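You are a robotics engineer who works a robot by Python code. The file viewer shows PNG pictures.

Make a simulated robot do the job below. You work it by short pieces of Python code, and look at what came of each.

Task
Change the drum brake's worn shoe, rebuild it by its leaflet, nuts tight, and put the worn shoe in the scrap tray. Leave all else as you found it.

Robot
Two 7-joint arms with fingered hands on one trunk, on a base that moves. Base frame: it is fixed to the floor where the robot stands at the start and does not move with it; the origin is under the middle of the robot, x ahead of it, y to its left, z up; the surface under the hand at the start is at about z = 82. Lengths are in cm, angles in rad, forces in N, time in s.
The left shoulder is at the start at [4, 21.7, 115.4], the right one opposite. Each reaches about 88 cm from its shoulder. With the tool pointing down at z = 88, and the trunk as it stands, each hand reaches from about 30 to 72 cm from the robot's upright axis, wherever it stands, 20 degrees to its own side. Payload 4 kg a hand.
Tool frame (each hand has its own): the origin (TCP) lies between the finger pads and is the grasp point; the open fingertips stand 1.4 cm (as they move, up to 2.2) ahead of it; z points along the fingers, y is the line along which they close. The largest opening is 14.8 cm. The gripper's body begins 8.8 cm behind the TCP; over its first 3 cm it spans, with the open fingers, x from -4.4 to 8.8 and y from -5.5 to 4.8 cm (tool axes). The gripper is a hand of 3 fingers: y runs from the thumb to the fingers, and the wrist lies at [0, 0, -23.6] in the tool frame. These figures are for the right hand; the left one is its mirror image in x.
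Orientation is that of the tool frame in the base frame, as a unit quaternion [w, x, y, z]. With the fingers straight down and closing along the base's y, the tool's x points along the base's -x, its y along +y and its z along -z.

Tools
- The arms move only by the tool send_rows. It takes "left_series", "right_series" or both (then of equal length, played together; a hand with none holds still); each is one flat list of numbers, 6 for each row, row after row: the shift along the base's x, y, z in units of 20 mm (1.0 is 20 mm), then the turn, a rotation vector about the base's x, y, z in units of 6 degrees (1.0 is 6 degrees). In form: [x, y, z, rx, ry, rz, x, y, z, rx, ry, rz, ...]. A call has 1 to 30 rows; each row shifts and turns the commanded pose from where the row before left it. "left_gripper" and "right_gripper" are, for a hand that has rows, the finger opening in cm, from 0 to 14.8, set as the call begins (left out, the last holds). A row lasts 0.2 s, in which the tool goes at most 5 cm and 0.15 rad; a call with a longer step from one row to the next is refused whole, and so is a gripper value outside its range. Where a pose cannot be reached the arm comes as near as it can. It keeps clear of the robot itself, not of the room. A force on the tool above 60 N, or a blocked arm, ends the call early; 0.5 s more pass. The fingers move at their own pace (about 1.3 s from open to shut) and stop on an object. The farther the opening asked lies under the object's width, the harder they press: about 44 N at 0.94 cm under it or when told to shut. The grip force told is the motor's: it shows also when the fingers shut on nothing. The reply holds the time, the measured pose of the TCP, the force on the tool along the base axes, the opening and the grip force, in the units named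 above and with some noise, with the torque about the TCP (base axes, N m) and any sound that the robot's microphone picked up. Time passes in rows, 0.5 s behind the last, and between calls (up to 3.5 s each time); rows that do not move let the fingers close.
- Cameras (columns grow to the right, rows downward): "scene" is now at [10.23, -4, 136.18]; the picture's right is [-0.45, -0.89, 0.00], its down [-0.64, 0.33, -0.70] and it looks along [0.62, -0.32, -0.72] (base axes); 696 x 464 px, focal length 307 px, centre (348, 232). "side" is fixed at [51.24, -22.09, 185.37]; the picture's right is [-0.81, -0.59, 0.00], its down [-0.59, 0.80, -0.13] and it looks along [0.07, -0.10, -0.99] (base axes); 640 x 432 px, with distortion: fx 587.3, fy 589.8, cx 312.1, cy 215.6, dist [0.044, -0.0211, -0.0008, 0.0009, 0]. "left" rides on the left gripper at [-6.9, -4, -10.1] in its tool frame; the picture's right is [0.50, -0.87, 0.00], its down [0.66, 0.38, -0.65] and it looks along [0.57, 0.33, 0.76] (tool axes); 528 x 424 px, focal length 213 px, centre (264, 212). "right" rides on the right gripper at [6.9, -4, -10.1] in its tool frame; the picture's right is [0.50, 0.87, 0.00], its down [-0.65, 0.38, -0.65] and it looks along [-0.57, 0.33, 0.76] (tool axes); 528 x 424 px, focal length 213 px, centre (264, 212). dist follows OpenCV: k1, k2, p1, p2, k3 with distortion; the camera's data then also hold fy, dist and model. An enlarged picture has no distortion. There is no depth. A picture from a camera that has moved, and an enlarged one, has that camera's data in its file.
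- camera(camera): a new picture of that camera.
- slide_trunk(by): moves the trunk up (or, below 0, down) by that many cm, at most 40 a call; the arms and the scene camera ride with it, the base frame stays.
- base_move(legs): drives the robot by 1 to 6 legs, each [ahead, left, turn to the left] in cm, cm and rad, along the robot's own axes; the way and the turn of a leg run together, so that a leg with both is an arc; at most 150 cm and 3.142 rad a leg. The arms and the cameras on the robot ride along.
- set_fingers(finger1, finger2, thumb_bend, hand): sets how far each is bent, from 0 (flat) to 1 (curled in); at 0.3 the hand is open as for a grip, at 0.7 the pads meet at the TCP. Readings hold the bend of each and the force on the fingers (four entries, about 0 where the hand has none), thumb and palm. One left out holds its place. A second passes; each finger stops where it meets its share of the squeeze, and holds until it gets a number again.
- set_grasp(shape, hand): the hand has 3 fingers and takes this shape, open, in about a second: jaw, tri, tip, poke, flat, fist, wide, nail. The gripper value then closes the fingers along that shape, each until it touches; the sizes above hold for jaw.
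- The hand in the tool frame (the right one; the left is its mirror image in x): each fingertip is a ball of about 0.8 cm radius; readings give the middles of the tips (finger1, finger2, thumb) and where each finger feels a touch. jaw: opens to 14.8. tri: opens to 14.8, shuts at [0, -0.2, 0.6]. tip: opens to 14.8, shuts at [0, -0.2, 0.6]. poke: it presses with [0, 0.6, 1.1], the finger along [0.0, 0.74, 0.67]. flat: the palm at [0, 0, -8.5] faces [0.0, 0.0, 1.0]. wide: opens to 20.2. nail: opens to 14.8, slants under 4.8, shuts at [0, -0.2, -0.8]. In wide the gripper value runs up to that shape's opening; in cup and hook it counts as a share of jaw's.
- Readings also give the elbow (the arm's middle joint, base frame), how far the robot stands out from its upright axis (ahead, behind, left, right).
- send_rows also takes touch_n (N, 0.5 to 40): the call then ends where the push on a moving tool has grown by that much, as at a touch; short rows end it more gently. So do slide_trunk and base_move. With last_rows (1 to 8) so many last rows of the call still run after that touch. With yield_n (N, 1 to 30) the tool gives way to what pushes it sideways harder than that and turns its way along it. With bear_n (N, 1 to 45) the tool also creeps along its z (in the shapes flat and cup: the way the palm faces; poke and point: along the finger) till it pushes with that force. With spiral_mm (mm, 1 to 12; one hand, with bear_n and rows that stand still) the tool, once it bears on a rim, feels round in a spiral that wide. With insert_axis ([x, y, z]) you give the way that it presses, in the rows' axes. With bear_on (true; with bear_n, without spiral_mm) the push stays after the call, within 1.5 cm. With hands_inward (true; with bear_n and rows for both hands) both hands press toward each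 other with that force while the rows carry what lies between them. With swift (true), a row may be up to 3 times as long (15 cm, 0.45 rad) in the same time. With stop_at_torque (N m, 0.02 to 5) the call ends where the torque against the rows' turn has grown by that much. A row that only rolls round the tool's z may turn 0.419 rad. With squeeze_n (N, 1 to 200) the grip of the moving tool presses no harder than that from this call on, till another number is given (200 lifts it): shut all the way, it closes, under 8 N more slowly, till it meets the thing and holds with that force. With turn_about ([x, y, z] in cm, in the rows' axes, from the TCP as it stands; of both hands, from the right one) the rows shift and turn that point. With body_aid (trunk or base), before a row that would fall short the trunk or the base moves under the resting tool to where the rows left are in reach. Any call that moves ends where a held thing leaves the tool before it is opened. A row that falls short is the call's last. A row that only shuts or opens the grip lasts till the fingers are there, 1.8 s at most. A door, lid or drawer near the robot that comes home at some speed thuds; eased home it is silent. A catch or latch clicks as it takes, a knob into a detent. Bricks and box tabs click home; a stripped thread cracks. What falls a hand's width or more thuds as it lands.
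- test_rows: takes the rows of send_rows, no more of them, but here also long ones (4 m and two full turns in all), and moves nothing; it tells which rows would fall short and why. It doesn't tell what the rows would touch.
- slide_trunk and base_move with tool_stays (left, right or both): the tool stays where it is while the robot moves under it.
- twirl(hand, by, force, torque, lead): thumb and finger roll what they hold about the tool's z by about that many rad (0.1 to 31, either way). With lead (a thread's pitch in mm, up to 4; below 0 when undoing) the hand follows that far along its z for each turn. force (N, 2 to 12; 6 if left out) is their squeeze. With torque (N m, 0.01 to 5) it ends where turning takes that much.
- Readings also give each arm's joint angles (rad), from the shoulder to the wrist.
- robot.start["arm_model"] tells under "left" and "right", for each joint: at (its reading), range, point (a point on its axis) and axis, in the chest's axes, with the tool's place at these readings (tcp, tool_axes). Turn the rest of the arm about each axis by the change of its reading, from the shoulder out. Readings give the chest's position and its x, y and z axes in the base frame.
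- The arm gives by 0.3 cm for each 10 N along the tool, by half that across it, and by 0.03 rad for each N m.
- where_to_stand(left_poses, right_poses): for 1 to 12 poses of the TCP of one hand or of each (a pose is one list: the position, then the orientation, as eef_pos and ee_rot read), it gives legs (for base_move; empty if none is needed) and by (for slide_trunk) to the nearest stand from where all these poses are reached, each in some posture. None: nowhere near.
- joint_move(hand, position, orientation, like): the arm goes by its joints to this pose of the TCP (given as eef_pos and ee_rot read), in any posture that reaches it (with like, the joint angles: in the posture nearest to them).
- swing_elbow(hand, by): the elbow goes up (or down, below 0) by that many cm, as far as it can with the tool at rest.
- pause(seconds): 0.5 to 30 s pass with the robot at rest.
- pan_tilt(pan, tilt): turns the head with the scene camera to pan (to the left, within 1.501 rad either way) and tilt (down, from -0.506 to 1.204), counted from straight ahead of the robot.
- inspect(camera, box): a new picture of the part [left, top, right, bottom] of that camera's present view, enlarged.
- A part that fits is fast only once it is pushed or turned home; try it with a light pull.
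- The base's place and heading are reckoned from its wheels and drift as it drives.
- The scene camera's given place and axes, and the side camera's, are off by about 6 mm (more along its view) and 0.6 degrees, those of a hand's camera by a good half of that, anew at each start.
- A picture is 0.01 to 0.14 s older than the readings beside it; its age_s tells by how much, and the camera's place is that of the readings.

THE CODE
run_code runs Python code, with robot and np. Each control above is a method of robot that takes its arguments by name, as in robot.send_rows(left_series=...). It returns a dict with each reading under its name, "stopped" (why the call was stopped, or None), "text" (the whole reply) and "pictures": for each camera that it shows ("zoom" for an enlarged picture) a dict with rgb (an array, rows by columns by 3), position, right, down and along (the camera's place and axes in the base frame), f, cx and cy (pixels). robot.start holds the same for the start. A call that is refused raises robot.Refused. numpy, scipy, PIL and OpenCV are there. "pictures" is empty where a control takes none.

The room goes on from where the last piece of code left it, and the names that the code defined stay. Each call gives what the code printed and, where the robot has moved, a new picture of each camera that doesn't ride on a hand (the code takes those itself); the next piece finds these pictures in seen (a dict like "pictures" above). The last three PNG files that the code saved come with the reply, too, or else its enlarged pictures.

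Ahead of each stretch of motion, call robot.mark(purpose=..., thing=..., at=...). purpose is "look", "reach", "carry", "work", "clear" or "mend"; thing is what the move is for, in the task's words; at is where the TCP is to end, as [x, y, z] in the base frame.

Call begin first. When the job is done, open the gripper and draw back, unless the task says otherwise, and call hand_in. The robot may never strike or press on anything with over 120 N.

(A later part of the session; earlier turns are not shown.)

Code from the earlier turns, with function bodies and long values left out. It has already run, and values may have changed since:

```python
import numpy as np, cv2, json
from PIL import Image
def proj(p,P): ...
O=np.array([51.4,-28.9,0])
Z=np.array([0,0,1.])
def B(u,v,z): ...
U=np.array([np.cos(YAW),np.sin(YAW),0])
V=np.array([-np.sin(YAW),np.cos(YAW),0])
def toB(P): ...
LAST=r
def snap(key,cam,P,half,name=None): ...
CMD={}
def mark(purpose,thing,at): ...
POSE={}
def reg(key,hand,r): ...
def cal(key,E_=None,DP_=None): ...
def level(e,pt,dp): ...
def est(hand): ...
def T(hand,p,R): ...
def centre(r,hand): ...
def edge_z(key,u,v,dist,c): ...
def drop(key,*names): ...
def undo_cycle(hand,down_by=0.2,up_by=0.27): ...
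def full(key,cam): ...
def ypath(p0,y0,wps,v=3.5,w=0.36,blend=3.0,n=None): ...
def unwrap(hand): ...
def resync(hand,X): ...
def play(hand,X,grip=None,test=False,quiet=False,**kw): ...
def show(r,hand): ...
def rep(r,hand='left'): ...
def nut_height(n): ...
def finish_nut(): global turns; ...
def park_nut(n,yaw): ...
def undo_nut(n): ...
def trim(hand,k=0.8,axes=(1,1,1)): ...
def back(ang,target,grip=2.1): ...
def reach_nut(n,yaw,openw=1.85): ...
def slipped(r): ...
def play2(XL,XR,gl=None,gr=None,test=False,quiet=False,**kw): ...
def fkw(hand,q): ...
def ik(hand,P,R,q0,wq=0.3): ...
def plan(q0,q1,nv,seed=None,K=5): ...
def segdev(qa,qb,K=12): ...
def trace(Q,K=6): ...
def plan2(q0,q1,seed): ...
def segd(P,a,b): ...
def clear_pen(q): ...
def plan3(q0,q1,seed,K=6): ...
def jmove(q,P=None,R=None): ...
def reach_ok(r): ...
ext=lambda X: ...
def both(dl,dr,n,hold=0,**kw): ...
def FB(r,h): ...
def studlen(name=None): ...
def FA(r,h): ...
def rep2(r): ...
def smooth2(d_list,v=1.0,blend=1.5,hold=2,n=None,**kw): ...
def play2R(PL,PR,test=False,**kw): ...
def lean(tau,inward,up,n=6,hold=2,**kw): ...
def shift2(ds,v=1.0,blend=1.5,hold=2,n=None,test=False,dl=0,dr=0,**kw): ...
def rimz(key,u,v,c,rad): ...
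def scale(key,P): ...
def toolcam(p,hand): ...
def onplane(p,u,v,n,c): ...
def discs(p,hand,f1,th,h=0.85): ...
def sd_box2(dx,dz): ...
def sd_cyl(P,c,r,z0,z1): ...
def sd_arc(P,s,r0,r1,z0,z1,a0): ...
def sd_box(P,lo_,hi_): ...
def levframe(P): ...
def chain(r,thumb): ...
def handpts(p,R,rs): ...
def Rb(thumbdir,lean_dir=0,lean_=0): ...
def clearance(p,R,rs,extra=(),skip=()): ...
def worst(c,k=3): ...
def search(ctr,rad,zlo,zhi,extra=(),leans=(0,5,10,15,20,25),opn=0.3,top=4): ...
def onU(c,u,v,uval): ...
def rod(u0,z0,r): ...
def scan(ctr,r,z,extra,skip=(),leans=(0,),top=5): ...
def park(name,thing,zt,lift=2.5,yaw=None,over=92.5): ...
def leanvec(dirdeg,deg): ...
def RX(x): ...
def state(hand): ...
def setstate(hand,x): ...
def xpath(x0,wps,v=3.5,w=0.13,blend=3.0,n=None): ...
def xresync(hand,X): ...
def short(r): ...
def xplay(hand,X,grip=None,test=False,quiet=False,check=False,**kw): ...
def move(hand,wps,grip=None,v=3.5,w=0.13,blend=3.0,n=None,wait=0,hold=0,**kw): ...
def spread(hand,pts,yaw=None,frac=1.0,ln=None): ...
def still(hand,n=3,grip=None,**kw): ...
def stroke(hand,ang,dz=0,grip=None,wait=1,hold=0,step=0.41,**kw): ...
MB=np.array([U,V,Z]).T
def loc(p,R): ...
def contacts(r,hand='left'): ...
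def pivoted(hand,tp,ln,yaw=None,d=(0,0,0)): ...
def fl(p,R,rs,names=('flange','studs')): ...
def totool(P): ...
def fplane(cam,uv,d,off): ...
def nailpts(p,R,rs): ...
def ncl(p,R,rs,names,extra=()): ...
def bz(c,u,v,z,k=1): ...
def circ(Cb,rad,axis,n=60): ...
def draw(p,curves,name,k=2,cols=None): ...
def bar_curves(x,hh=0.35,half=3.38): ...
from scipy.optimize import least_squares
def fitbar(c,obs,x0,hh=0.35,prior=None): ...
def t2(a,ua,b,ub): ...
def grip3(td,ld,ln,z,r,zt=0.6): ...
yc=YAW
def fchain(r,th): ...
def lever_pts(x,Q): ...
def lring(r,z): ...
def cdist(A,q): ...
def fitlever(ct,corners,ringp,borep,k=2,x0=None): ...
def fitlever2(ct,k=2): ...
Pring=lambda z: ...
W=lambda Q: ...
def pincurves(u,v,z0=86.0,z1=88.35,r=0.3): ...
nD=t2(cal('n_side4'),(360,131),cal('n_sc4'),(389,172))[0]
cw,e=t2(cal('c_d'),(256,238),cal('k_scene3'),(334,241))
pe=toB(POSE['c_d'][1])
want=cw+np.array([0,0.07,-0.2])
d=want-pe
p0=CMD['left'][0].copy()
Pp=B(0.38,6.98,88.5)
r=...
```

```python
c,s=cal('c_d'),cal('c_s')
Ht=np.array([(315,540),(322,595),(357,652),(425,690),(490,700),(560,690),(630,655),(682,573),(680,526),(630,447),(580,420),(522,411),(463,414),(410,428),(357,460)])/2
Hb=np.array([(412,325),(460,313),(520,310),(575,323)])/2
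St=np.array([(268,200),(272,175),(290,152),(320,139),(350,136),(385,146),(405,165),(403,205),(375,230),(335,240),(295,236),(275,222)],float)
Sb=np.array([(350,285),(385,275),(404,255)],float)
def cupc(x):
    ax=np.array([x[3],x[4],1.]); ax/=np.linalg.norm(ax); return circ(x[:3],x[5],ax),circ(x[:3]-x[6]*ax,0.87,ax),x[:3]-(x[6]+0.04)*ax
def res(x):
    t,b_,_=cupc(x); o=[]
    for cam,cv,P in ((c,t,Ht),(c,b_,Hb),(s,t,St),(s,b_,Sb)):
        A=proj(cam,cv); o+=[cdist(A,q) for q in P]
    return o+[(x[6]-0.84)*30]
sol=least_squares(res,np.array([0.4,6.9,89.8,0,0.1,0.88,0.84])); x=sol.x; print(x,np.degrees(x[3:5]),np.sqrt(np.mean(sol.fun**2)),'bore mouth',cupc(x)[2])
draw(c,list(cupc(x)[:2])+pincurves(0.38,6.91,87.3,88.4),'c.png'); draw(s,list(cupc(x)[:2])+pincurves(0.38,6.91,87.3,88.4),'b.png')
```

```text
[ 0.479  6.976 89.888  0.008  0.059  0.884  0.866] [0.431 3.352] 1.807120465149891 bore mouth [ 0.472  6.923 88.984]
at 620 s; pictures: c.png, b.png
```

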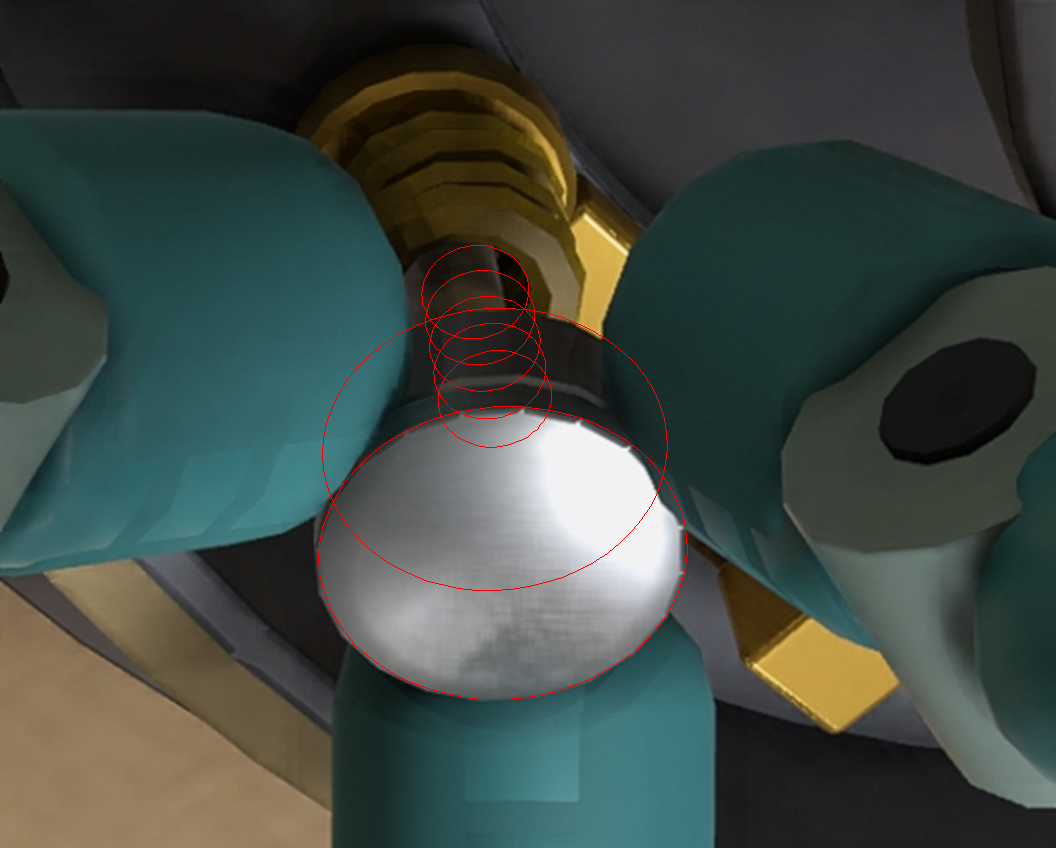

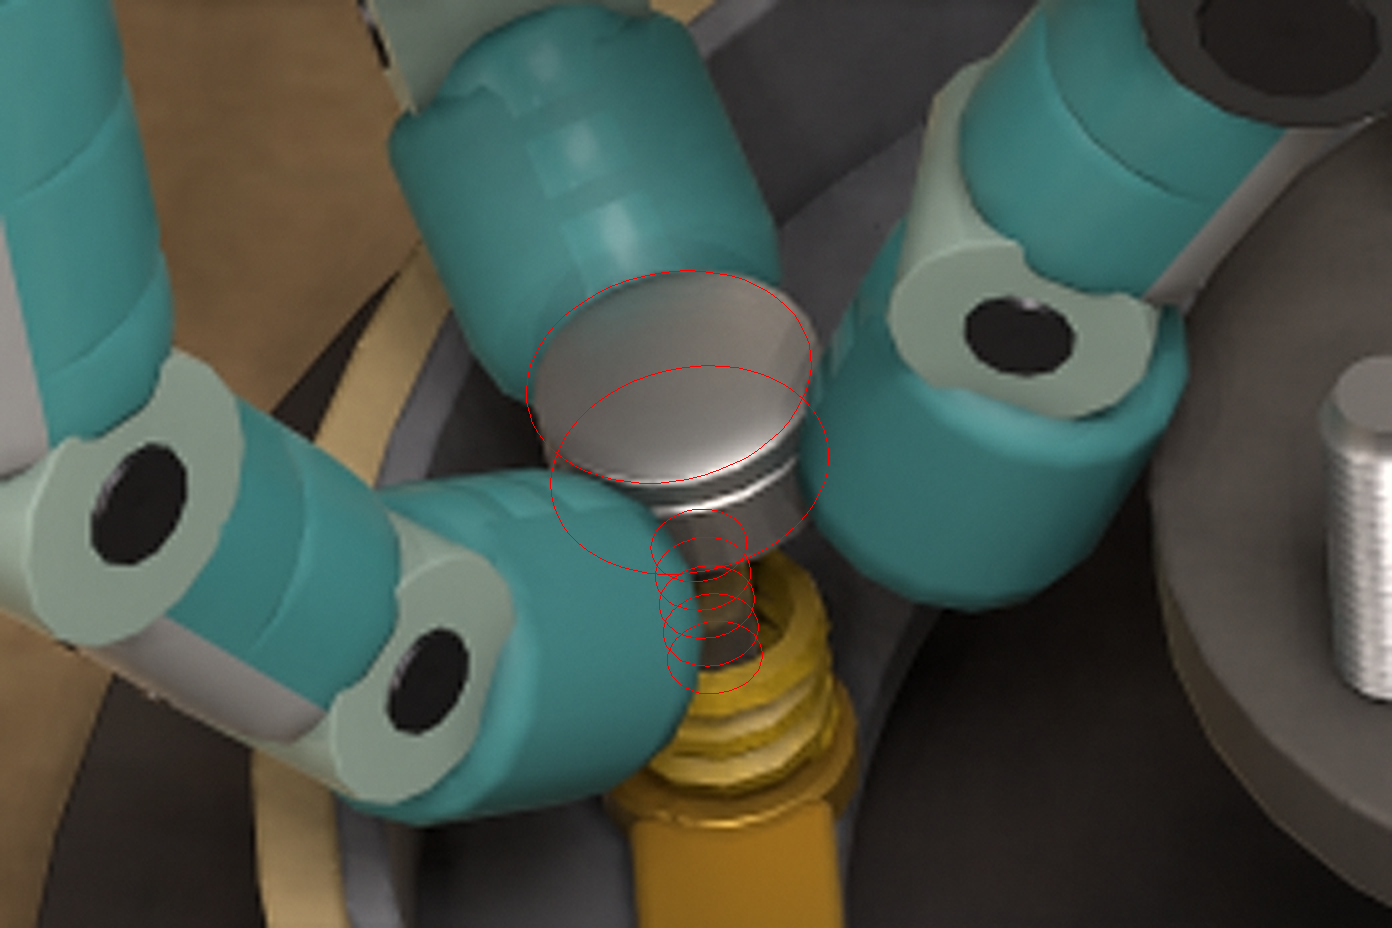

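```python
p0=CMD['left'][0].copy(); D=0.03*U+0.07*V
mark('work','cup',p0+D-1.2*Z)
r=move('left',[(p0+D-0.2*Z,None),(p0+D-1.4*Z,None)],v=0.12,blend=0.05,touch_n=2.5,quiet=True); contacts(r); print(r['left_fingertips'],r.get('left_touch'))
p=snap('c_d','left',B(0.4,6.9,88.7),42,'c.png'); reg('c_d','left',LAST); print(toB(POSE['c_d'][1]),toB(CMD['left'][0]))
p=snap('c_s','scene',B(0.4,6.9,88.9),13,'b.png')
```

```text
t 622.7 tcp [ 0.377  6.892 88.65 ] mF [0.8, 1.3, 0.9] ff [4.8, 3.8, 0.0, 0.0, 5.7, 0.1] bend [0.66, 0.67, 0.66] w 1.48 stopped in row 13 (left hand): the force on the tool changed by as much as was asked; the commanded pose now lies on the row's line, as far along as the tool got
   tip [ 1.657  7.663 88.013] touch [ 1.16   7.345 88.079] dir [-0.497 -0.318  0.066] below -6
   tip [-0.902  7.479 87.931] touch [-0.352  7.451 87.982] dir [ 0.551 -0.029  0.051] below -5
   tip [ 0.344  5.597 88.333] touch [ 0.41   6.159 88.306] dir [ 0.066  0.562 -0.027] below 3
[[-1.29, 0.84, 0.52], [1.27, 0.69, 0.64], [0.04, -1.24, 0.49]] [[-0.79, 0.52, 0.5], [0.72, 0.65, 0.59], [-0.03, -0.68, 0.44]]
[ 0.351  6.962 88.694] [ 0.41   7.05  88.689]
at 623 s; pictures: scene, side, c.png, b.png
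```

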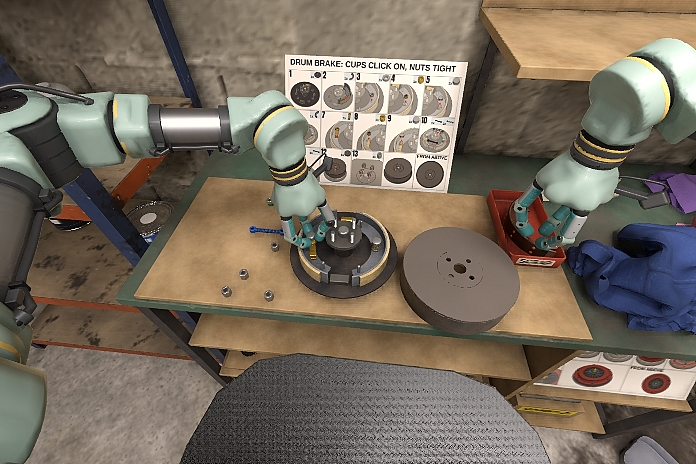

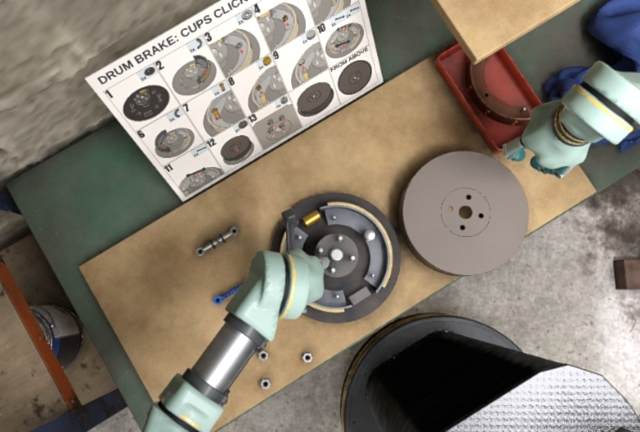

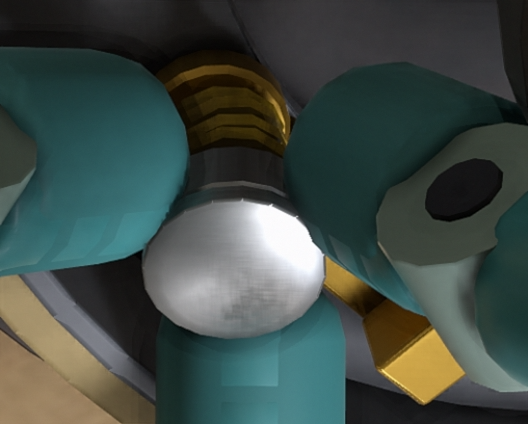

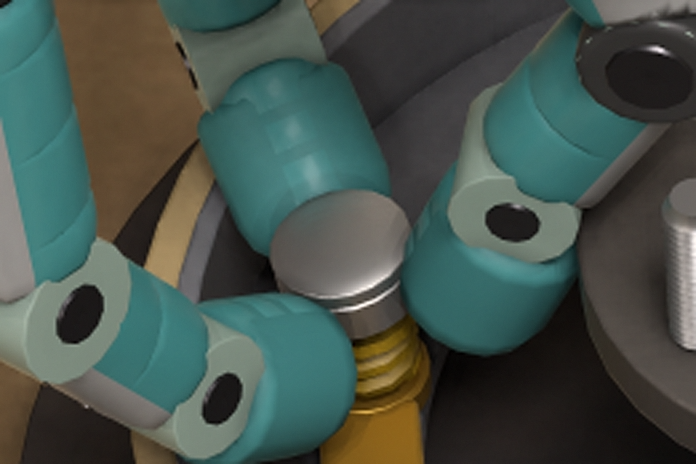

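```python
p0=CMD['left'][0].copy()
r=move('left',[(p0+0.08*V-0.05*Z,None)],n=1,hold=2,grip=0,squeeze_n=24,quiet=True); contacts(r)
r=move('left',[(p0+0.08*V-0.85*Z,None)],v=0.09,touch_n=13,quiet=True); contacts(r); print(r['left_fingertips'],r.get('left_touch'))
p=snap('c_s','scene',B(0.4,6.9,88.9),13,'b.png')
p=snap('c_d','left',B(0.4,6.9,88.7),42,'c.png'); reg('c_d','left',LAST); print(toB(POSE['c_d'][1]),toB(CMD['left'][0]))
```

```text
t 624.0 tcp [ 0.364  6.897 88.63 ] mF [-0.21, -0.34, -0.07] ff [21.9, 19.0, 0.1, 0.1, 18.8, 0.0] bend [0.67, 0.68, 0.67] w 1.41 
   tip [ 1.644  7.67  87.994] touch [ 1.337  7.345 88.07 ] dir [-0.307 -0.325  0.076] below -10
   tip [-0.733  7.38  88.158] touch [-0.223  7.297 88.035] dir [ 0.51  -0.083 -0.123] below 13
   tip [ 0.309  5.793 88.224] touch [ 0.517  6.155 88.356] dir [0.208 0.363 0.132] below -17
t 626.9 tcp [ 0.395  6.953 88.38 ] mF [-2.0, 0.7, 9.0] ff [27.4, 20.7, 0.0, 0.1, 28.6, 0.1] bend [0.67, 0.68, 0.67] w 1.47 
   tip [ 1.677  7.722 87.743] touch [ 1.459  7.514 87.783] dir [-0.218 -0.209  0.04 ] below -8
   tip [-0.7    7.428 87.896] touch [-0.2    7.394 87.77 ] dir [ 0.5   -0.034 -0.126] below 14
   tip [ 0.466  5.762 88.109] touch [ 0.512  6.21  88.125] dir [0.046 0.447 0.016] below -2
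[[-1.29, 0.84, 0.52], [1.09, 0.55, 0.41], [-0.06, -1.14, 0.44]] [[-1.07, 0.63, 0.51], [0.59, 0.53, 0.54], [-0.11, -0.7, 0.36]]
[ 0.312  6.955 88.429] [ 0.41   7.13  87.839]
at 627 s; pictures: scene, side, b.png, c.png
```

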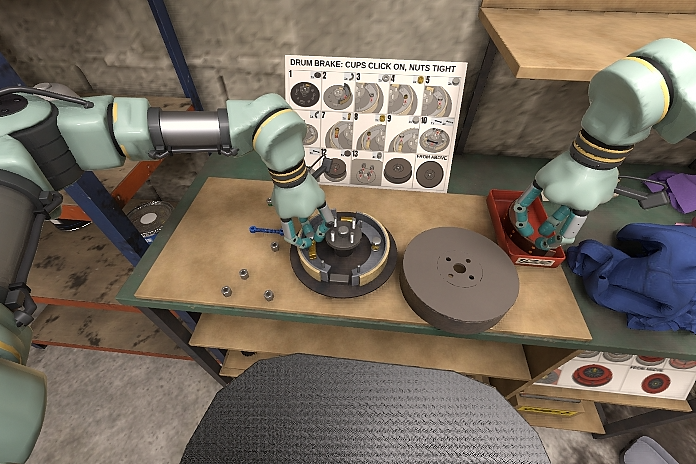

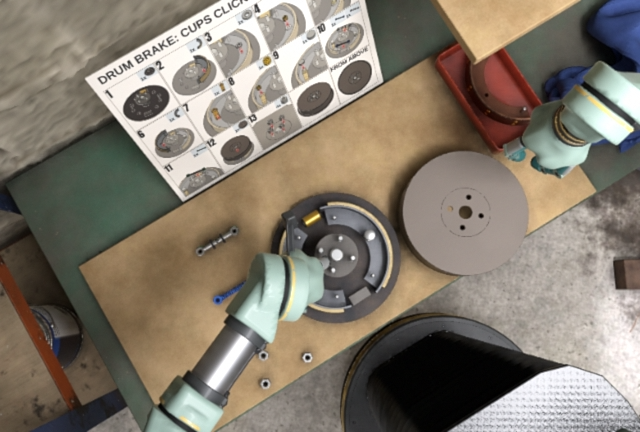

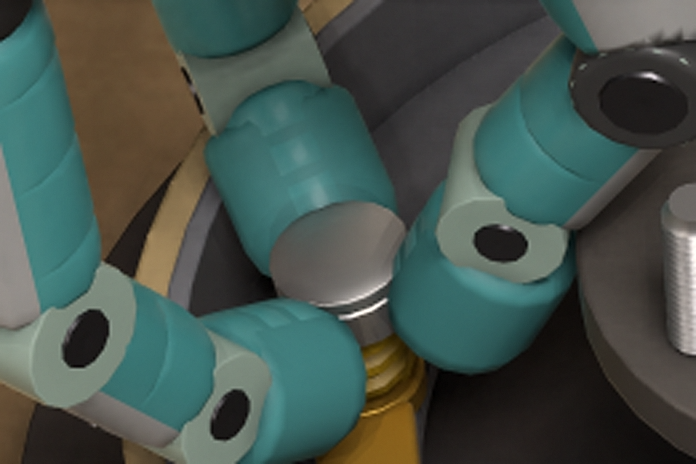

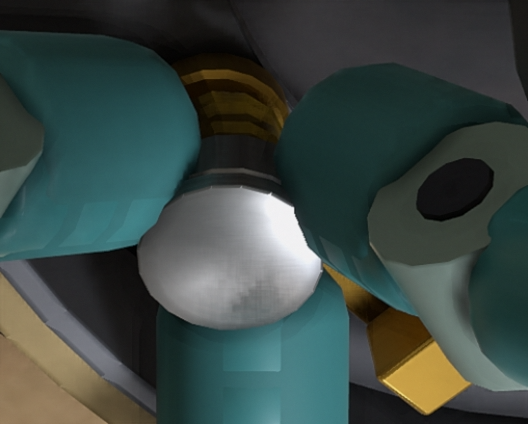

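```python
print(LAST['text'].split('\n')[-2:])
def fitcup(views,x0=None):
    def res(x):
        t,b_,_=cupc(x); o=[]
        for cam,T,Bt in views:
            A=proj(cam,t); o+=[cdist(A,np.array(q,float)) for q in T]
            A=proj(cam,b_); o+=[cdist(A,np.array(q,float)) for q in Bt]
        return o+[(x[6]-0.86)*30,(x[5]-0.885)*100]
    sol=least_squares(res,np.array([0.4,6.9,88.8,0,0.05,0.88,0.86]) if x0 is None else x0); x=sol.x
    print(np.round(x,2),'tilt',np.round(np.degrees(x[3:5]),1),round(np.sqrt(np.mean(sol.fun**2)),2)); return x
c,s=cal('c_d'),cal('c_s')
x=fitcup([(c,[(138,255),(142,280),(160,305),(195,324),(228,329),(262,323),(298,304),(321,268),(296,205),(270,191),(242,186),(212,188),(185,196),(160,210)],[(200,139),(230,134),(258,136),(275,143)]),
          (s,[(271,270),(275,245),(293,221),(322,206),(355,201),(385,209),(404,226),(375,292),(335,305),(300,302),(279,290)],[(366,344),(392,336)])])
s0=cal('c_scene')
x0=fitcup([(s0,[(270,152),(276,125),(300,102),(342,92),(385,104),(409,128),(413,150),(400,178),(372,197),(340,201),(300,193),(277,173)],[(282,212),(310,234),(345,241),(385,232),(410,212)]),(cal('c_side'),[(237,172),(316,93),(396,172),(316,251),(260,116),(372,228),(260,228),(372,116)],[])])
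```

```text
['chest axes: [[0.922, -0.3872, -0.0036], [0.3872, 0.922, 0.0006], [0.003, -0.0019, 1.0]]', 'head pan, tilt: [0.12, 0.848]']
[ 0.44  7.14 88.79  0.01  0.1   0.88  0.88] tilt [0.7 6. ] 4.25
[ 0.39  6.8  88.68 -0.01 -0.05  0.89  0.84] tilt [-0.8 -2.7] 1.06
at 627 s; pictures: none, as the robot has not moved
```

```python
p0=CMD['left'][0].copy()
mark('work','cup',B(0.42,6.95,89.8))
r=move('left',[(p0+0.7*Z-0.05*V,None)],n=2,hold=2,grip=2.0,quiet=True); contacts(r)
print(trim('left',1.0))
p=snap('c_s','scene',B(0.4,6.9,88.9),13,'b.png')
r=move('left',[(B(0.42,7.0,89.9),None),(B(0.42,6.97,90.75),None,(0,0))],v=0.5,w=0.08,blend=0.2,quiet=True); contacts(r)
r=still('left',n=3,grip=0.1,squeeze_n=6,quiet=True); contacts(r); print(r['left_fingertips'])
print(trim('left',1.0),toB(CMD['left'][0]))
p=snap('c_s2','scene',B(0.4,6.9,88.9),13,'c.png')
```

```text
t 628.2 tcp [ 0.388  6.864 88.76 ] mF [-0.38, 0.12, 1.06] ff [1.4, 0.4, 0.1, 0.0, 1.2, 0.0] bend [0.65, 0.67, 0.65] w 2.07 
   tip [ 1.885  7.62  88.166] touch [ 1.891  7.927 88.123] dir [ 0.006  0.307 -0.043] below 8
   tip [-0.873  7.508 88.218] touch [-0.242  7.419 88.169] dir [ 0.631 -0.089 -0.05 ] below 4
   tip [ 0.407  5.423 88.639] 
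[-0.077 -0.151  0.193]
t 630.3 tcp [ 0.351  6.903 90.69 ] mF [1.2, -0.4, 0.7] ff [0.9, 0.8, 0.1, 0.0, 0.3, 0.1] bend [0.65, 0.67, 0.65] w 2.07 
   tip [ 1.846  7.735 90.2  ] touch [ 1.26   7.456 90.294] dir [-0.585 -0.279  0.094] below -8
   tip [-0.813  7.655 90.256] touch [-0.362  7.562 90.273] dir [ 0.452 -0.093  0.017] below -2
   tip [ 0.37   5.493 90.372] touch [ 0.458  6.264 90.3  ] dir [ 0.088  0.771 -0.071] below 5
t 631.2 tcp [ 0.364  6.897 90.69 ] mF [0.13, 0.13, 0.09] ff [4.0, 3.8, 0.0, 0.0, 2.9, 0.1] bend [0.66, 0.68, 0.65] w 1.85 
   tip [ 1.722  7.692 90.172] touch [ 1.286  7.388 90.275] dir [-0.436 -0.305  0.103] below -11
   tip [-0.856  7.505 90.258] touch [-0.233  7.261 90.264] dir [ 0.623 -0.243  0.006] below -1
   tip [ 0.377  5.488 90.369] touch [ 0.41   6.058 90.259] dir [ 0.033  0.57  -0.11 ] below 11
[[-1.37, 0.78, 0.51], [1.21, 0.62, 0.44], [0.0, -1.41, 0.32]]
[-0.009 -0.006 -0.091] [ 0.414  6.961 90.659]
at 631 s; pictures: scene, side, b.png, c.png
```

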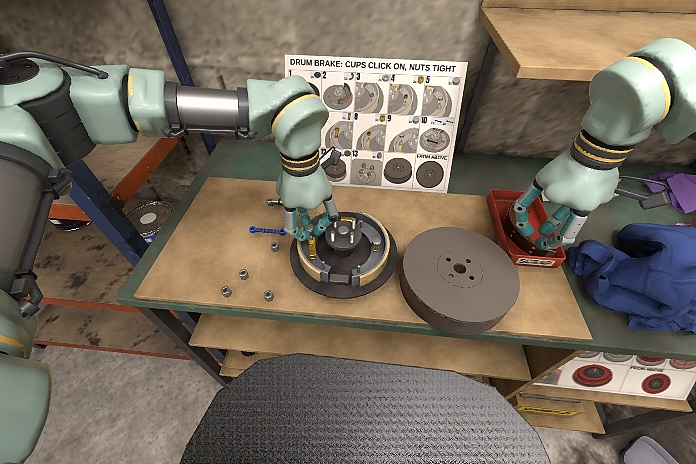

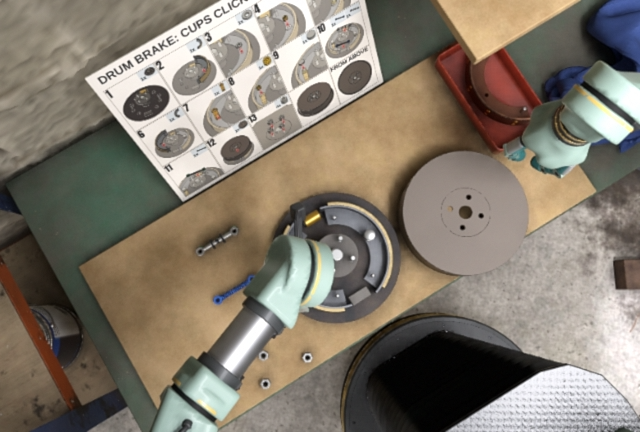

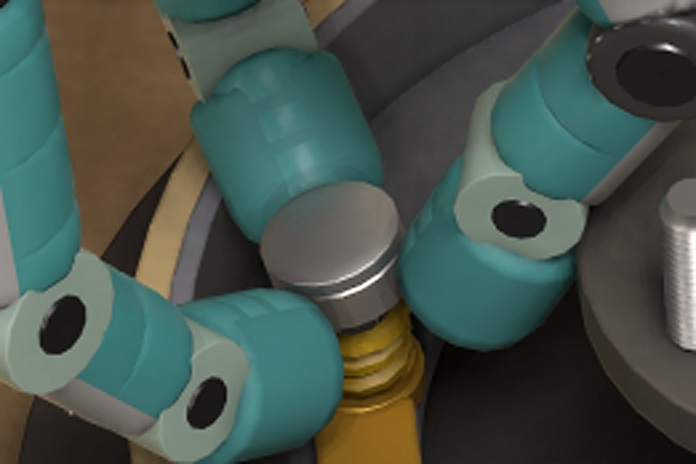

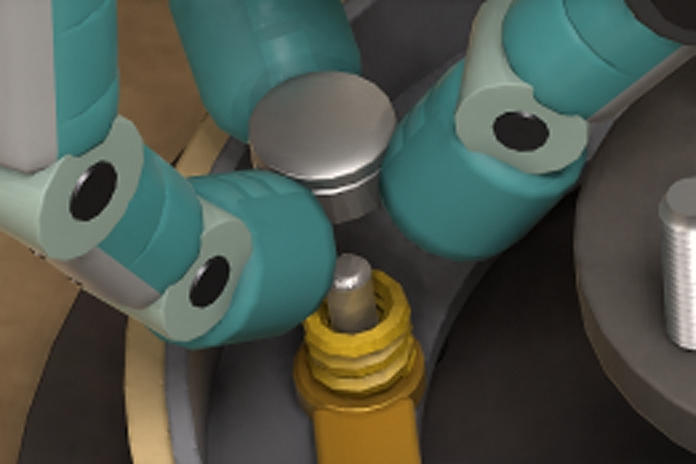

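```python
p=snap('c_d','left',B(0.4,6.9,90.0),42,'c.png'); reg('c_d','left',LAST); print(toB(POSE['c_d'][1]))
Image.open('c.png').resize((1056,848),Image.LANCZOS).save('c.png')
def locb(p,R,c0=(0.38,0.27)): return toB(p)-np.array([c0[0],c0[1],0]),MB.T@R
for ln in (0,3,5):
    for z in (88.9,88.7,88.5):
        R_=RX(np.r_[0,0,0,yc,leanvec(90,ln)]); P_=B(0.4,6.93,z-0.6+0.25)-0.6*R_[:,2]
        f=lambda r,dv=0:[(n,round(float(d),2)) for n,(d,i) in clearance(*locb(P_+dv*V,R_),[r]*3).items() if n in ('flange','rimL')]
        print(ln,z,'shut',f(1.58),'open',f(2.0),'open+0.15',f(2.0,0.15))
```

```text
[ 0.414  6.961 90.659]
0 88.9 shut [('flange', -0.18), ('rimL', 0.26)] open [('flange', -0.52), ('rimL', 0.01)] open+0.15 [('flange', -0.4), ('rimL', -0.12)]
0 88.7 shut [('flange', -0.28), ('rimL', 0.14)] open [('flange', -0.6), ('rimL', -0.09)] open+0.15 [('flange', -0.45), ('rimL', -0.21)]
0 88.5 shut [('flange', -0.36), ('rimL', 0.04)] open [('flange', -0.68), ('rimL', -0.2)] open+0.15 [('flange', -0.58), ('rimL', -0.32)]
3 88.9 shut [('flange', -0.04), ('rimL', 0.22)] open [('flange', -0.36), ('rimL', -0.02)] open+0.15 [('flange', -0.23), ('rimL', -0.14)]
3 88.7 shut [('flange', -0.1), ('rimL', 0.11)] open [('flange', -0.47), ('rimL', -0.13)] open+0.15 [('flange', -0.33), ('rimL', -0.24)]
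3 88.5 shut [('flange', -0.2), ('rimL', -0.01)] open [('flange', -0.5), ('rimL', -0.23)] open+0.15 [('flange', -0.39), ('rimL', -0.36)]
5 88.9 shut [('flange', 0.06), ('rimL', 0.19)] open [('flange', -0.29), ('rimL', -0.03)] open+0.15 [('flange', -0.14), ('rimL', -0.16)]
5 88.7 shut [('flange', -0.01), ('rimL', 0.08)] open [('flange', -0.36), ('rimL', -0.16)] open+0.15 [('flange', -0.22), ('rimL', -0.27)]
5 88.5 shut [('flange', -0.09), ('rimL', -0.04)] open [('flange', -0.42), ('rimL', -0.26)] open+0.15 [('flange', -0.28), ('rimL', -0.38)]
at 631 s; pictures: c.png
```

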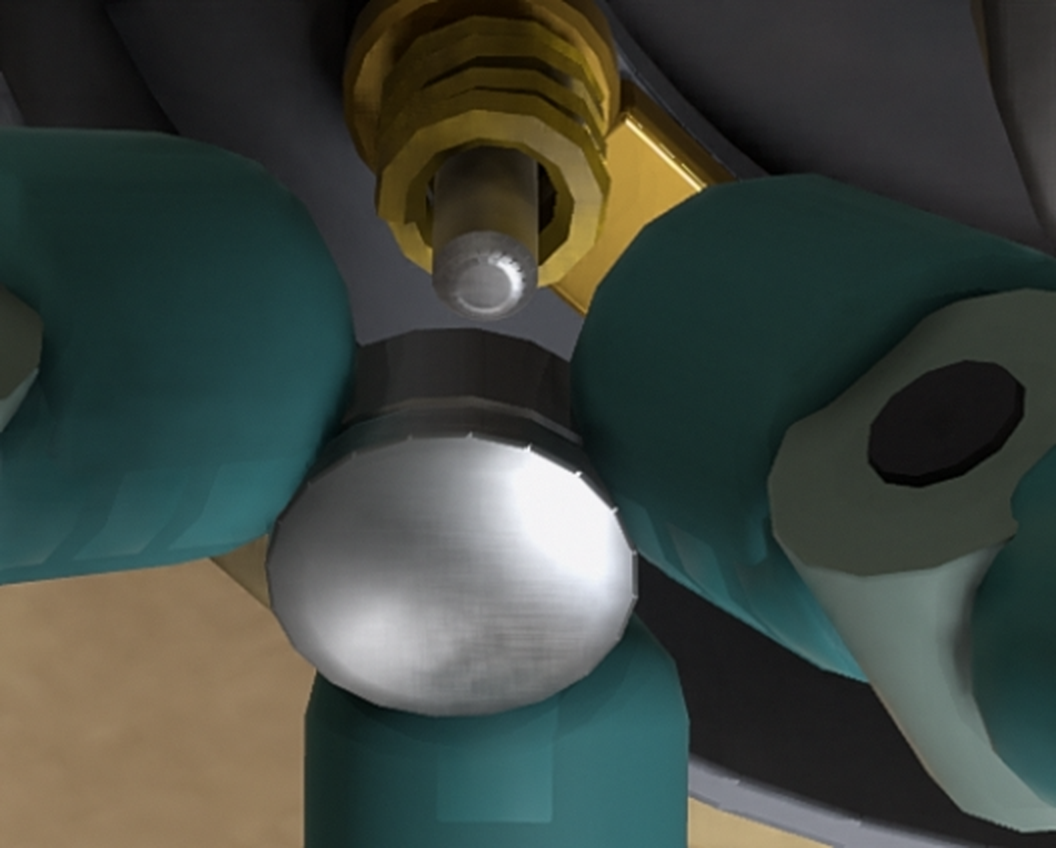

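```python
c,s=cal('c_d'),cal('c_s2')
H=lambda L:[(a/2,b/2) for a,b in L]
x=fitcup([(c,H([(268,565),(273,610),(305,665),(370,705),(440,717),(510,708),(585,672),(637,598),(636,552),(614,510),(579,473),(530,448),(471,435),(411,438),(355,455),(308,484),(277,523)]),H([(358,346),(405,332),(455,328),(515,338),(570,362)])),
          (s,[(249,131),(255,104),(278,82),(310,72),(345,73),(378,88),(395,115),(388,146),(362,170),(320,181),(282,175),(258,158)],[(335,222),(360,218),(380,206)])],np.array([0.4,6.9,90.9,0,0.0,0.88,0.86]))
mouth=cupc(x)[2]; pin,e=t2(c,(243,141),s,(349,268)); print('mouth',mouth,'pin',pin,e,'tcp',toB(POSE['c_d'][1]))
```

```text
[ 0.53  7.06 90.97 -0.02 -0.02  0.89  0.88] tilt [-1.1 -0.9] 1.5
mouth [ 0.552  7.07  90.056] pin [ 0.46  6.93 88.39] [0.02, 0.02] tcp [ 0.414  6.961 90.659]
at 631 s; pictures: none, as the robot has not moved
```

```python
x_=state('left'); tp=RX(x_).T@(B(*mouth)-POSE['c_d'][1])
wp=pivoted('left',tp,leanvec(90,4.5),d=(pin[0]-mouth[0]+0.02)*U+(pin[1]-mouth[1])*V-1.25*Z)
mark('mend','cup',wp[0]-0.85*Z)
r=move('left',[wp],v=0.4,w=0.04,hold=1,quiet=True)
pe=est('left')[0]; err=CMD['left'][0]-pe; print('err',toB(O+err))
r=move('left',[(wp[0]+np.r_[0.8*err[:2],-0.2],None),(wp[0]+np.r_[0.8*err[:2],-0.9+0.8*err[2]],None)],v=0.12,blend=0.05,touch_n=3,quiet=True); contacts(r)
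p=snap('c_s','scene',B(0.4,6.9,88.9),13,'b.png'); print(toB(est('left')[0]))
```

```text
err [-0.034  0.047  0.003]
t 635.3 tcp [ 0.265  6.9   88.9  ] mF [0.8, 1.2, 1.3] ff [4.7, 4.4, 0.0, 0.0, 5.6, 0.0] bend [0.66, 0.68, 0.66] w 1.8 stopped in row 9 (left hand): the force on the tool changed by as much as was asked; the commanded pose now lies on the row's line, as far along as the tool got
   tip [ 1.627  7.652 88.328] touch [ 1.11   7.414 88.558] dir [-0.517 -0.238  0.23 ] below -22
   tip [-0.871  7.392 88.42 ] touch [-0.271  7.409 88.428] dir [0.6   0.017 0.008] below -1
   tip [ 0.309  5.581 88.574] touch [ 0.312  6.194 88.585] dir [0.004 0.613 0.011] below -1
[ 0.237  6.96  88.871]
at 635 s; pictures: scene, side, b.png
```

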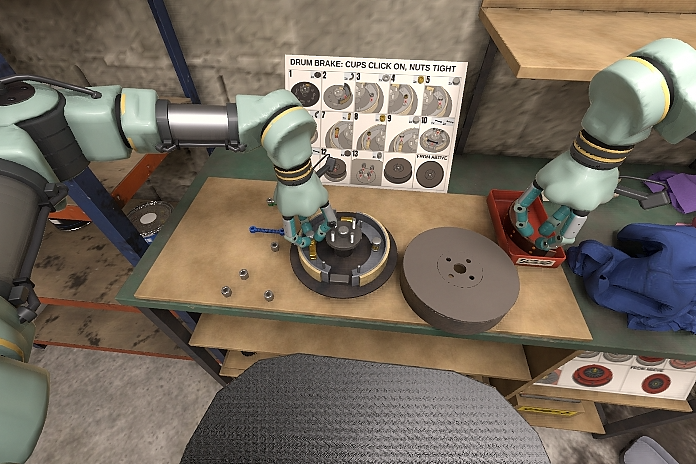

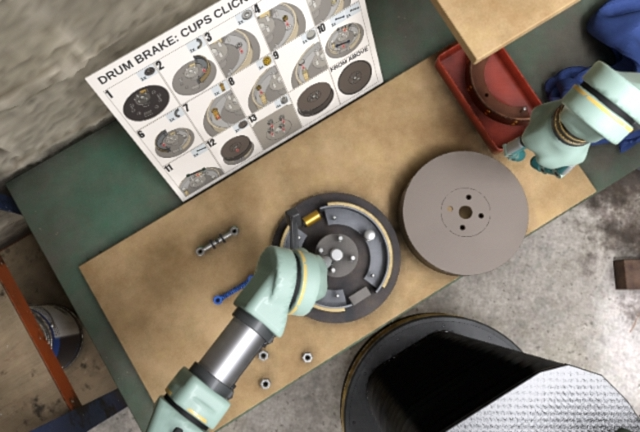

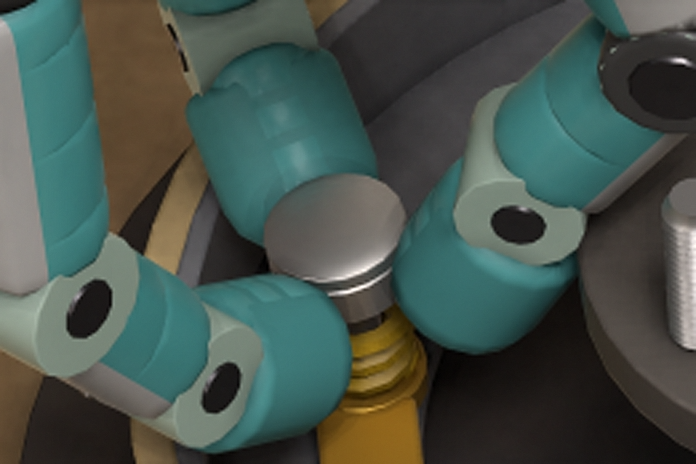

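```python
wp=pivoted('left',tp,leanvec(90,7),d=0.06*U+0.03*V-0.15*Z)
r=move('left',[wp,(wp[0]-0.3*Z,None)],v=0.1,w=0.02,blend=0.05,touch_n=4.5,quiet=True); contacts(r)
p=snap('c_s','scene',B(0.4,6.9,88.9),13,'b.png'); print(toB(est('left')[0]))
```

```text
t 637.2 tcp [ 0.365  6.974 88.56 ] mF [-0.4, 0.9, 4.3] ff [3.9, 4.5, 0.0, 0.0, 7.6, 0.0] bend [0.66, 0.68, 0.66] w 1.8 
   tip [ 1.728  7.696 87.955] touch [ 1.261  7.405 88.153] dir [-0.467 -0.292  0.198] below -20
   tip [-0.801  7.526 87.924] touch [-0.249  7.383 88.024] dir [ 0.551 -0.143  0.099] below -10
   tip [ 0.408  5.692 88.229] touch [ 0.524  6.055 88.223] dir [ 0.116  0.363 -0.006] below 1
[ 0.343  7.027 88.69 ]
at 637 s; pictures: scene, side, b.png
```

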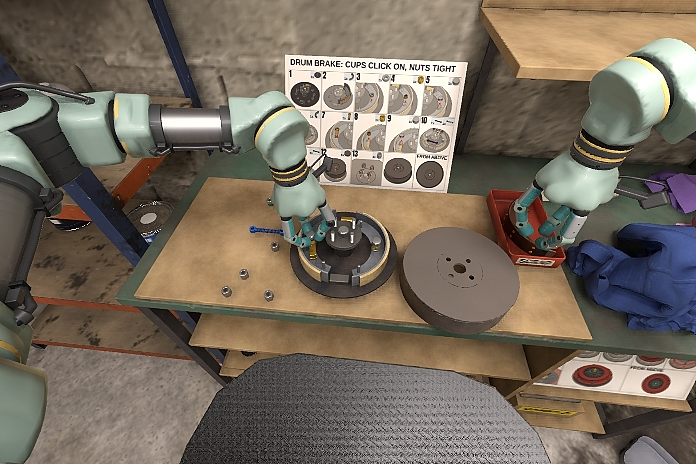

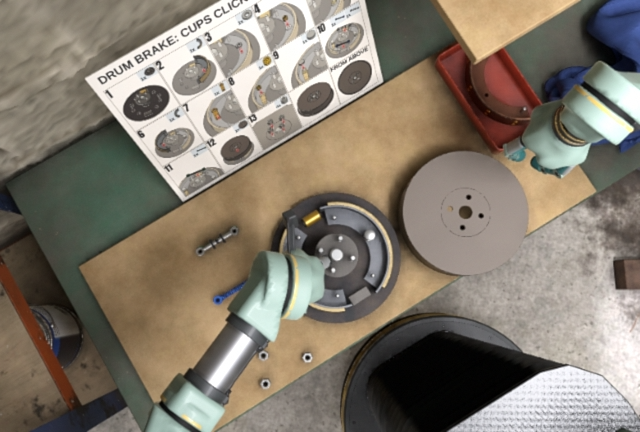

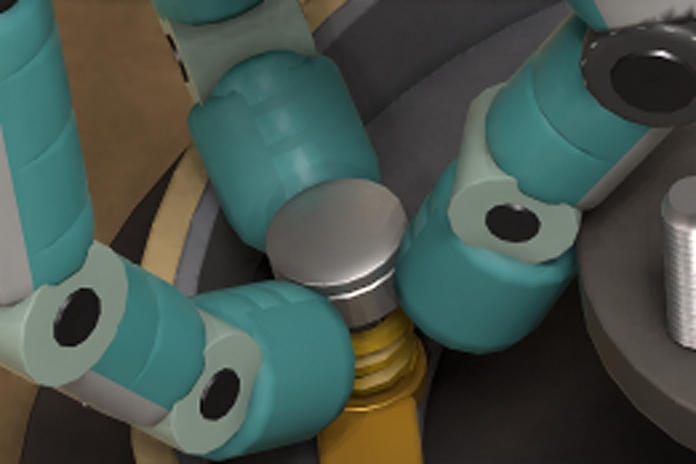

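```python
p0=CMD['left'][0].copy()
r=move('left',[(p0+0.25*Z,None)],n=1,wait=1,hold=2,grip=2.55,squeeze_n=200,quiet=True); contacts(r); print(r['left_fingertips'])
p=snap('c_s','scene',B(0.4,6.9,88.9),13,'b.png'); print(toB(est('left')[0]))
p=snap('c_d','left',B(0.4,6.9,88.7),42,'c.png'); reg('c_d','left',LAST)
```

```text
t 640.0 tcp [ 0.183  7.05  88.83 ] mF [0.52, 3.26, 2.28] ff [2.1, 0.2, 0.1, 0.0, 6.9, 0.1] bend [0.64, 0.66, 0.64] w 2.58 
   tip [ 1.871  8.019 88.275] touch [ 2.171  8.763 87.838] dir [ 0.301  0.745 -0.437] below 29
   tip [-1.286  7.685 88.173] 
   tip [ 0.183  5.401 88.626] 
[[-1.7, 1.01, 0.43], [1.46, 0.73, 0.57], [0.02, -1.61, 0.41]]
[ 0.245  7.036 88.756]
at 640 s; pictures: scene, side, b.png, c.png
```

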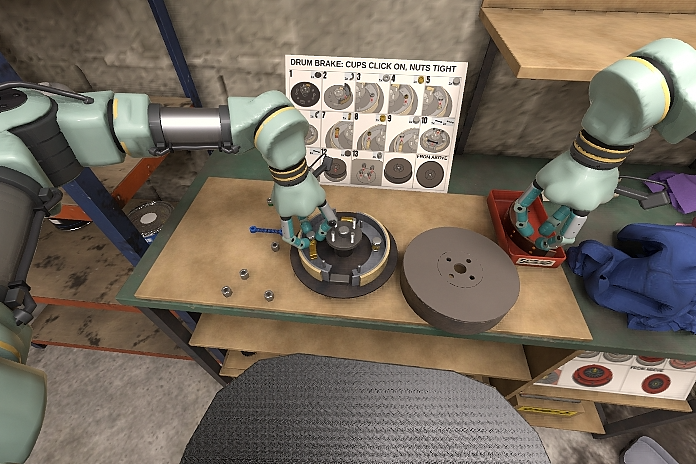

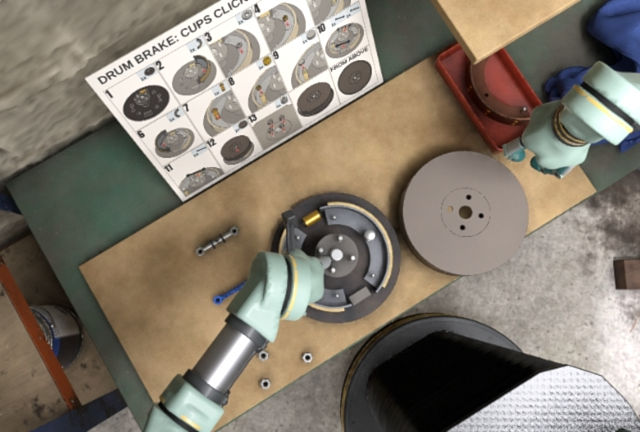

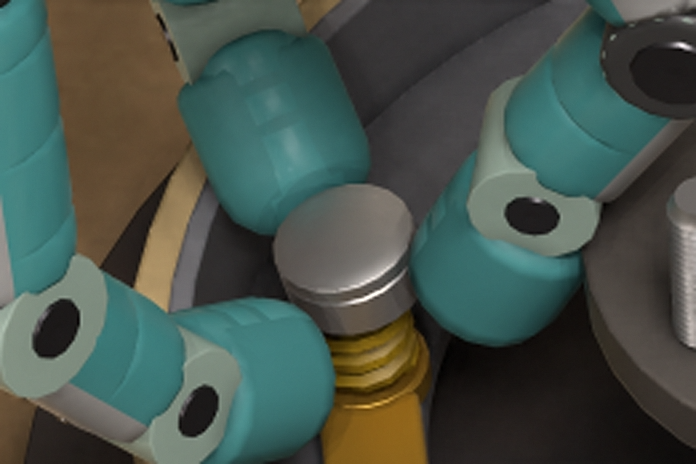

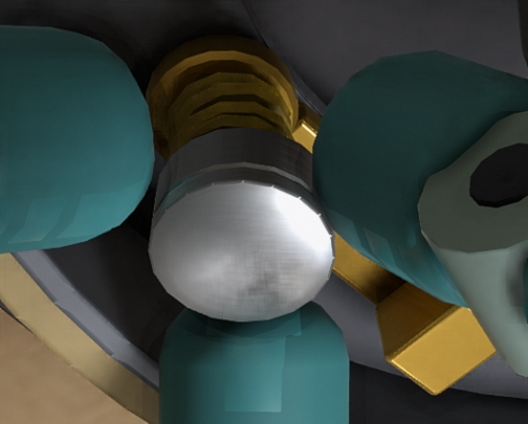

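```python
print(trim('left',0.5)); p0=CMD['left'][0].copy()
mark('work','cup',B(0.42,6.9,89.9))
r=move('left',[(p0+1.0*Z,None),(B(0.42,6.95,91.0),None,(0,0))],v=[0.35,0.5],w=0.06,blend=0.2,quiet=True); contacts(r)
p=snap('c_s2','scene',B(0.4,6.9,88.9),13,'a.png')
assert max(r['left_finger forces'][:2])<0.5
r=still('left',n=3,grip=0.15,squeeze_n=6,quiet=True); contacts(r); print(r['left_fingertips'])
print(trim('left',1.0),toB(CMD['left'][0]))
p=snap('c_s3','scene',B(0.4,6.9,88.9),13,'b.png')
p=snap('c_d','left',B(0.4,6.9,89.3),48,'c.png'); reg('c_d','left',LAST)
```

```text
[-0.046  0.058  0.042]
t 642.3 tcp [ 0.492  6.874 90.93 ] mF [0.8, 0.0, 0.5] ff [0.0, 0.0, 0.0, 0.0, 0.0, 0.0] bend [0.64, 0.64, 0.63] w 2.53 
   tip [ 2.18   7.92  90.314] 
   tip [-1.189  7.83  90.408] 
   tip [ 0.567  4.895 90.337] 
t 643.8 tcp [ 0.488  6.883 90.92 ] mF [-0.2, -0.04, -0.19] ff [0.0, 0.1, 0.0, 0.0, 0.0, 0.0] bend [0.7, 0.7, 0.7] w 0.0 
   tip [ 1.123  7.218 90.307] 
   tip [-0.108  7.258 90.202] 
   tip [ 0.502  6.233 90.41 ] 
[[-0.64, 0.33, 0.61], [0.59, 0.38, 0.72], [-0.01, -0.65, 0.51]]
[ 0.108 -0.047 -0.055] [ 0.538  6.947 90.945]
at 644 s; pictures: scene, side, a.png, b.png, c.png
```

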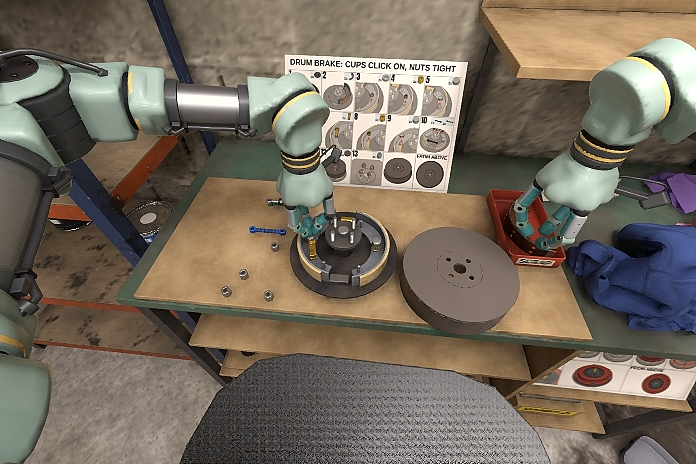

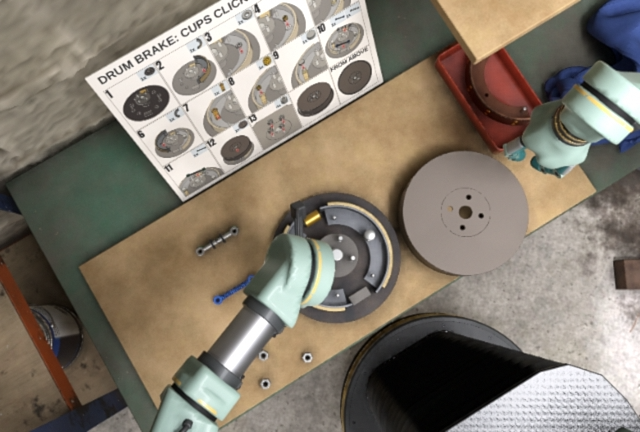

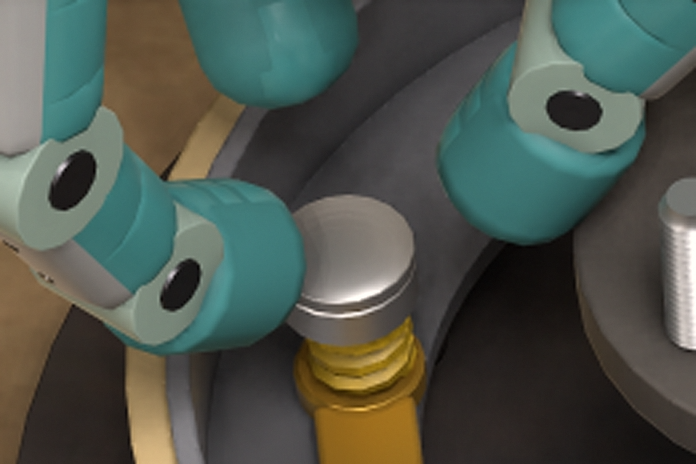

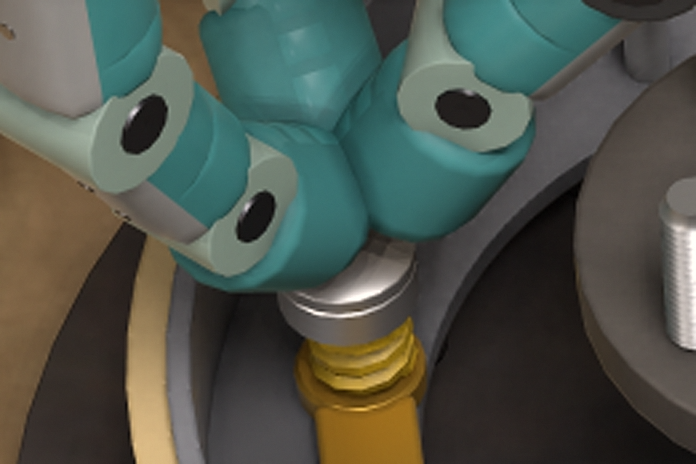

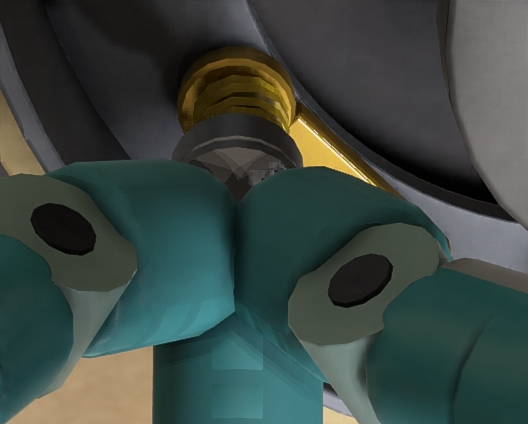

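```python
print(bz(cal('c_s2'),346,250,88.8))
Pz=B(0.44,6.93,90.0)
r=move('left',[(Pz+0.4*Z,None),(Pz-0.4*Z,None)],v=[0.25,0.13],blend=0.1,touch_n=3,quiet=True); contacts(r)
p0=CMD['left'][0].copy()
r=move('left',[(p0-1.3*Z,None)],v=0.11,touch_n=14,quiet=True); contacts(r); print(r['text'].split('\n')[-2:],r['left_fingertips'])
p=snap('c_s3','scene',B(0.4,6.9,88.9),13,'b.png')
```

```text
[ 0.41  6.9  88.8 ]
t 646.1 tcp [ 0.413  6.777 90.11 ] mF [0.1, -0.2, 1.5] ff [0.0, 0.0, 0.1, 0.0, 0.0, 0.0] bend [0.7, 0.7, 0.7] w 0.0 stopped in row 9 (left hand): the force on the tool changed by as much as was asked; the commanded pose now lies on the row's line, as far along as the tool got
   tip [ 1.148  7.124 89.577] 
   tip [-0.184  7.153 89.393] 
   tip [ 0.426  6.128 89.599] 
['heard: snap']
t 648.7 tcp [ 0.442  6.811 90.1  ] mF [-1.4, 0.3, 2.5] ff [0.0, 0.1, 0.0, 0.0, 0.0, 0.1] bend [0.7, 0.7, 0.7] w 0.0 stopped in row 11 (left hand): the force on the tool changed by as much as was asked; the commanded pose now lies on the row's line, as far along as the tool got
   tip [ 1.177  7.158 89.567] 
   tip [-0.233  7.096 89.373] 
   tip [ 0.474  6.272 89.399] 
['head pan, tilt: [0.12, 0.848]', "stopped in row 11 (left hand): the force on the tool changed by as much as was asked; the commanded pose now lies on the row's line, as far along as the tool got"] [[-0.74, 0.34, 0.53], [0.67, 0.29, 0.73], [-0.03, -0.54, 0.7]]
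at 649 s; pictures: scene, side, b.png
```

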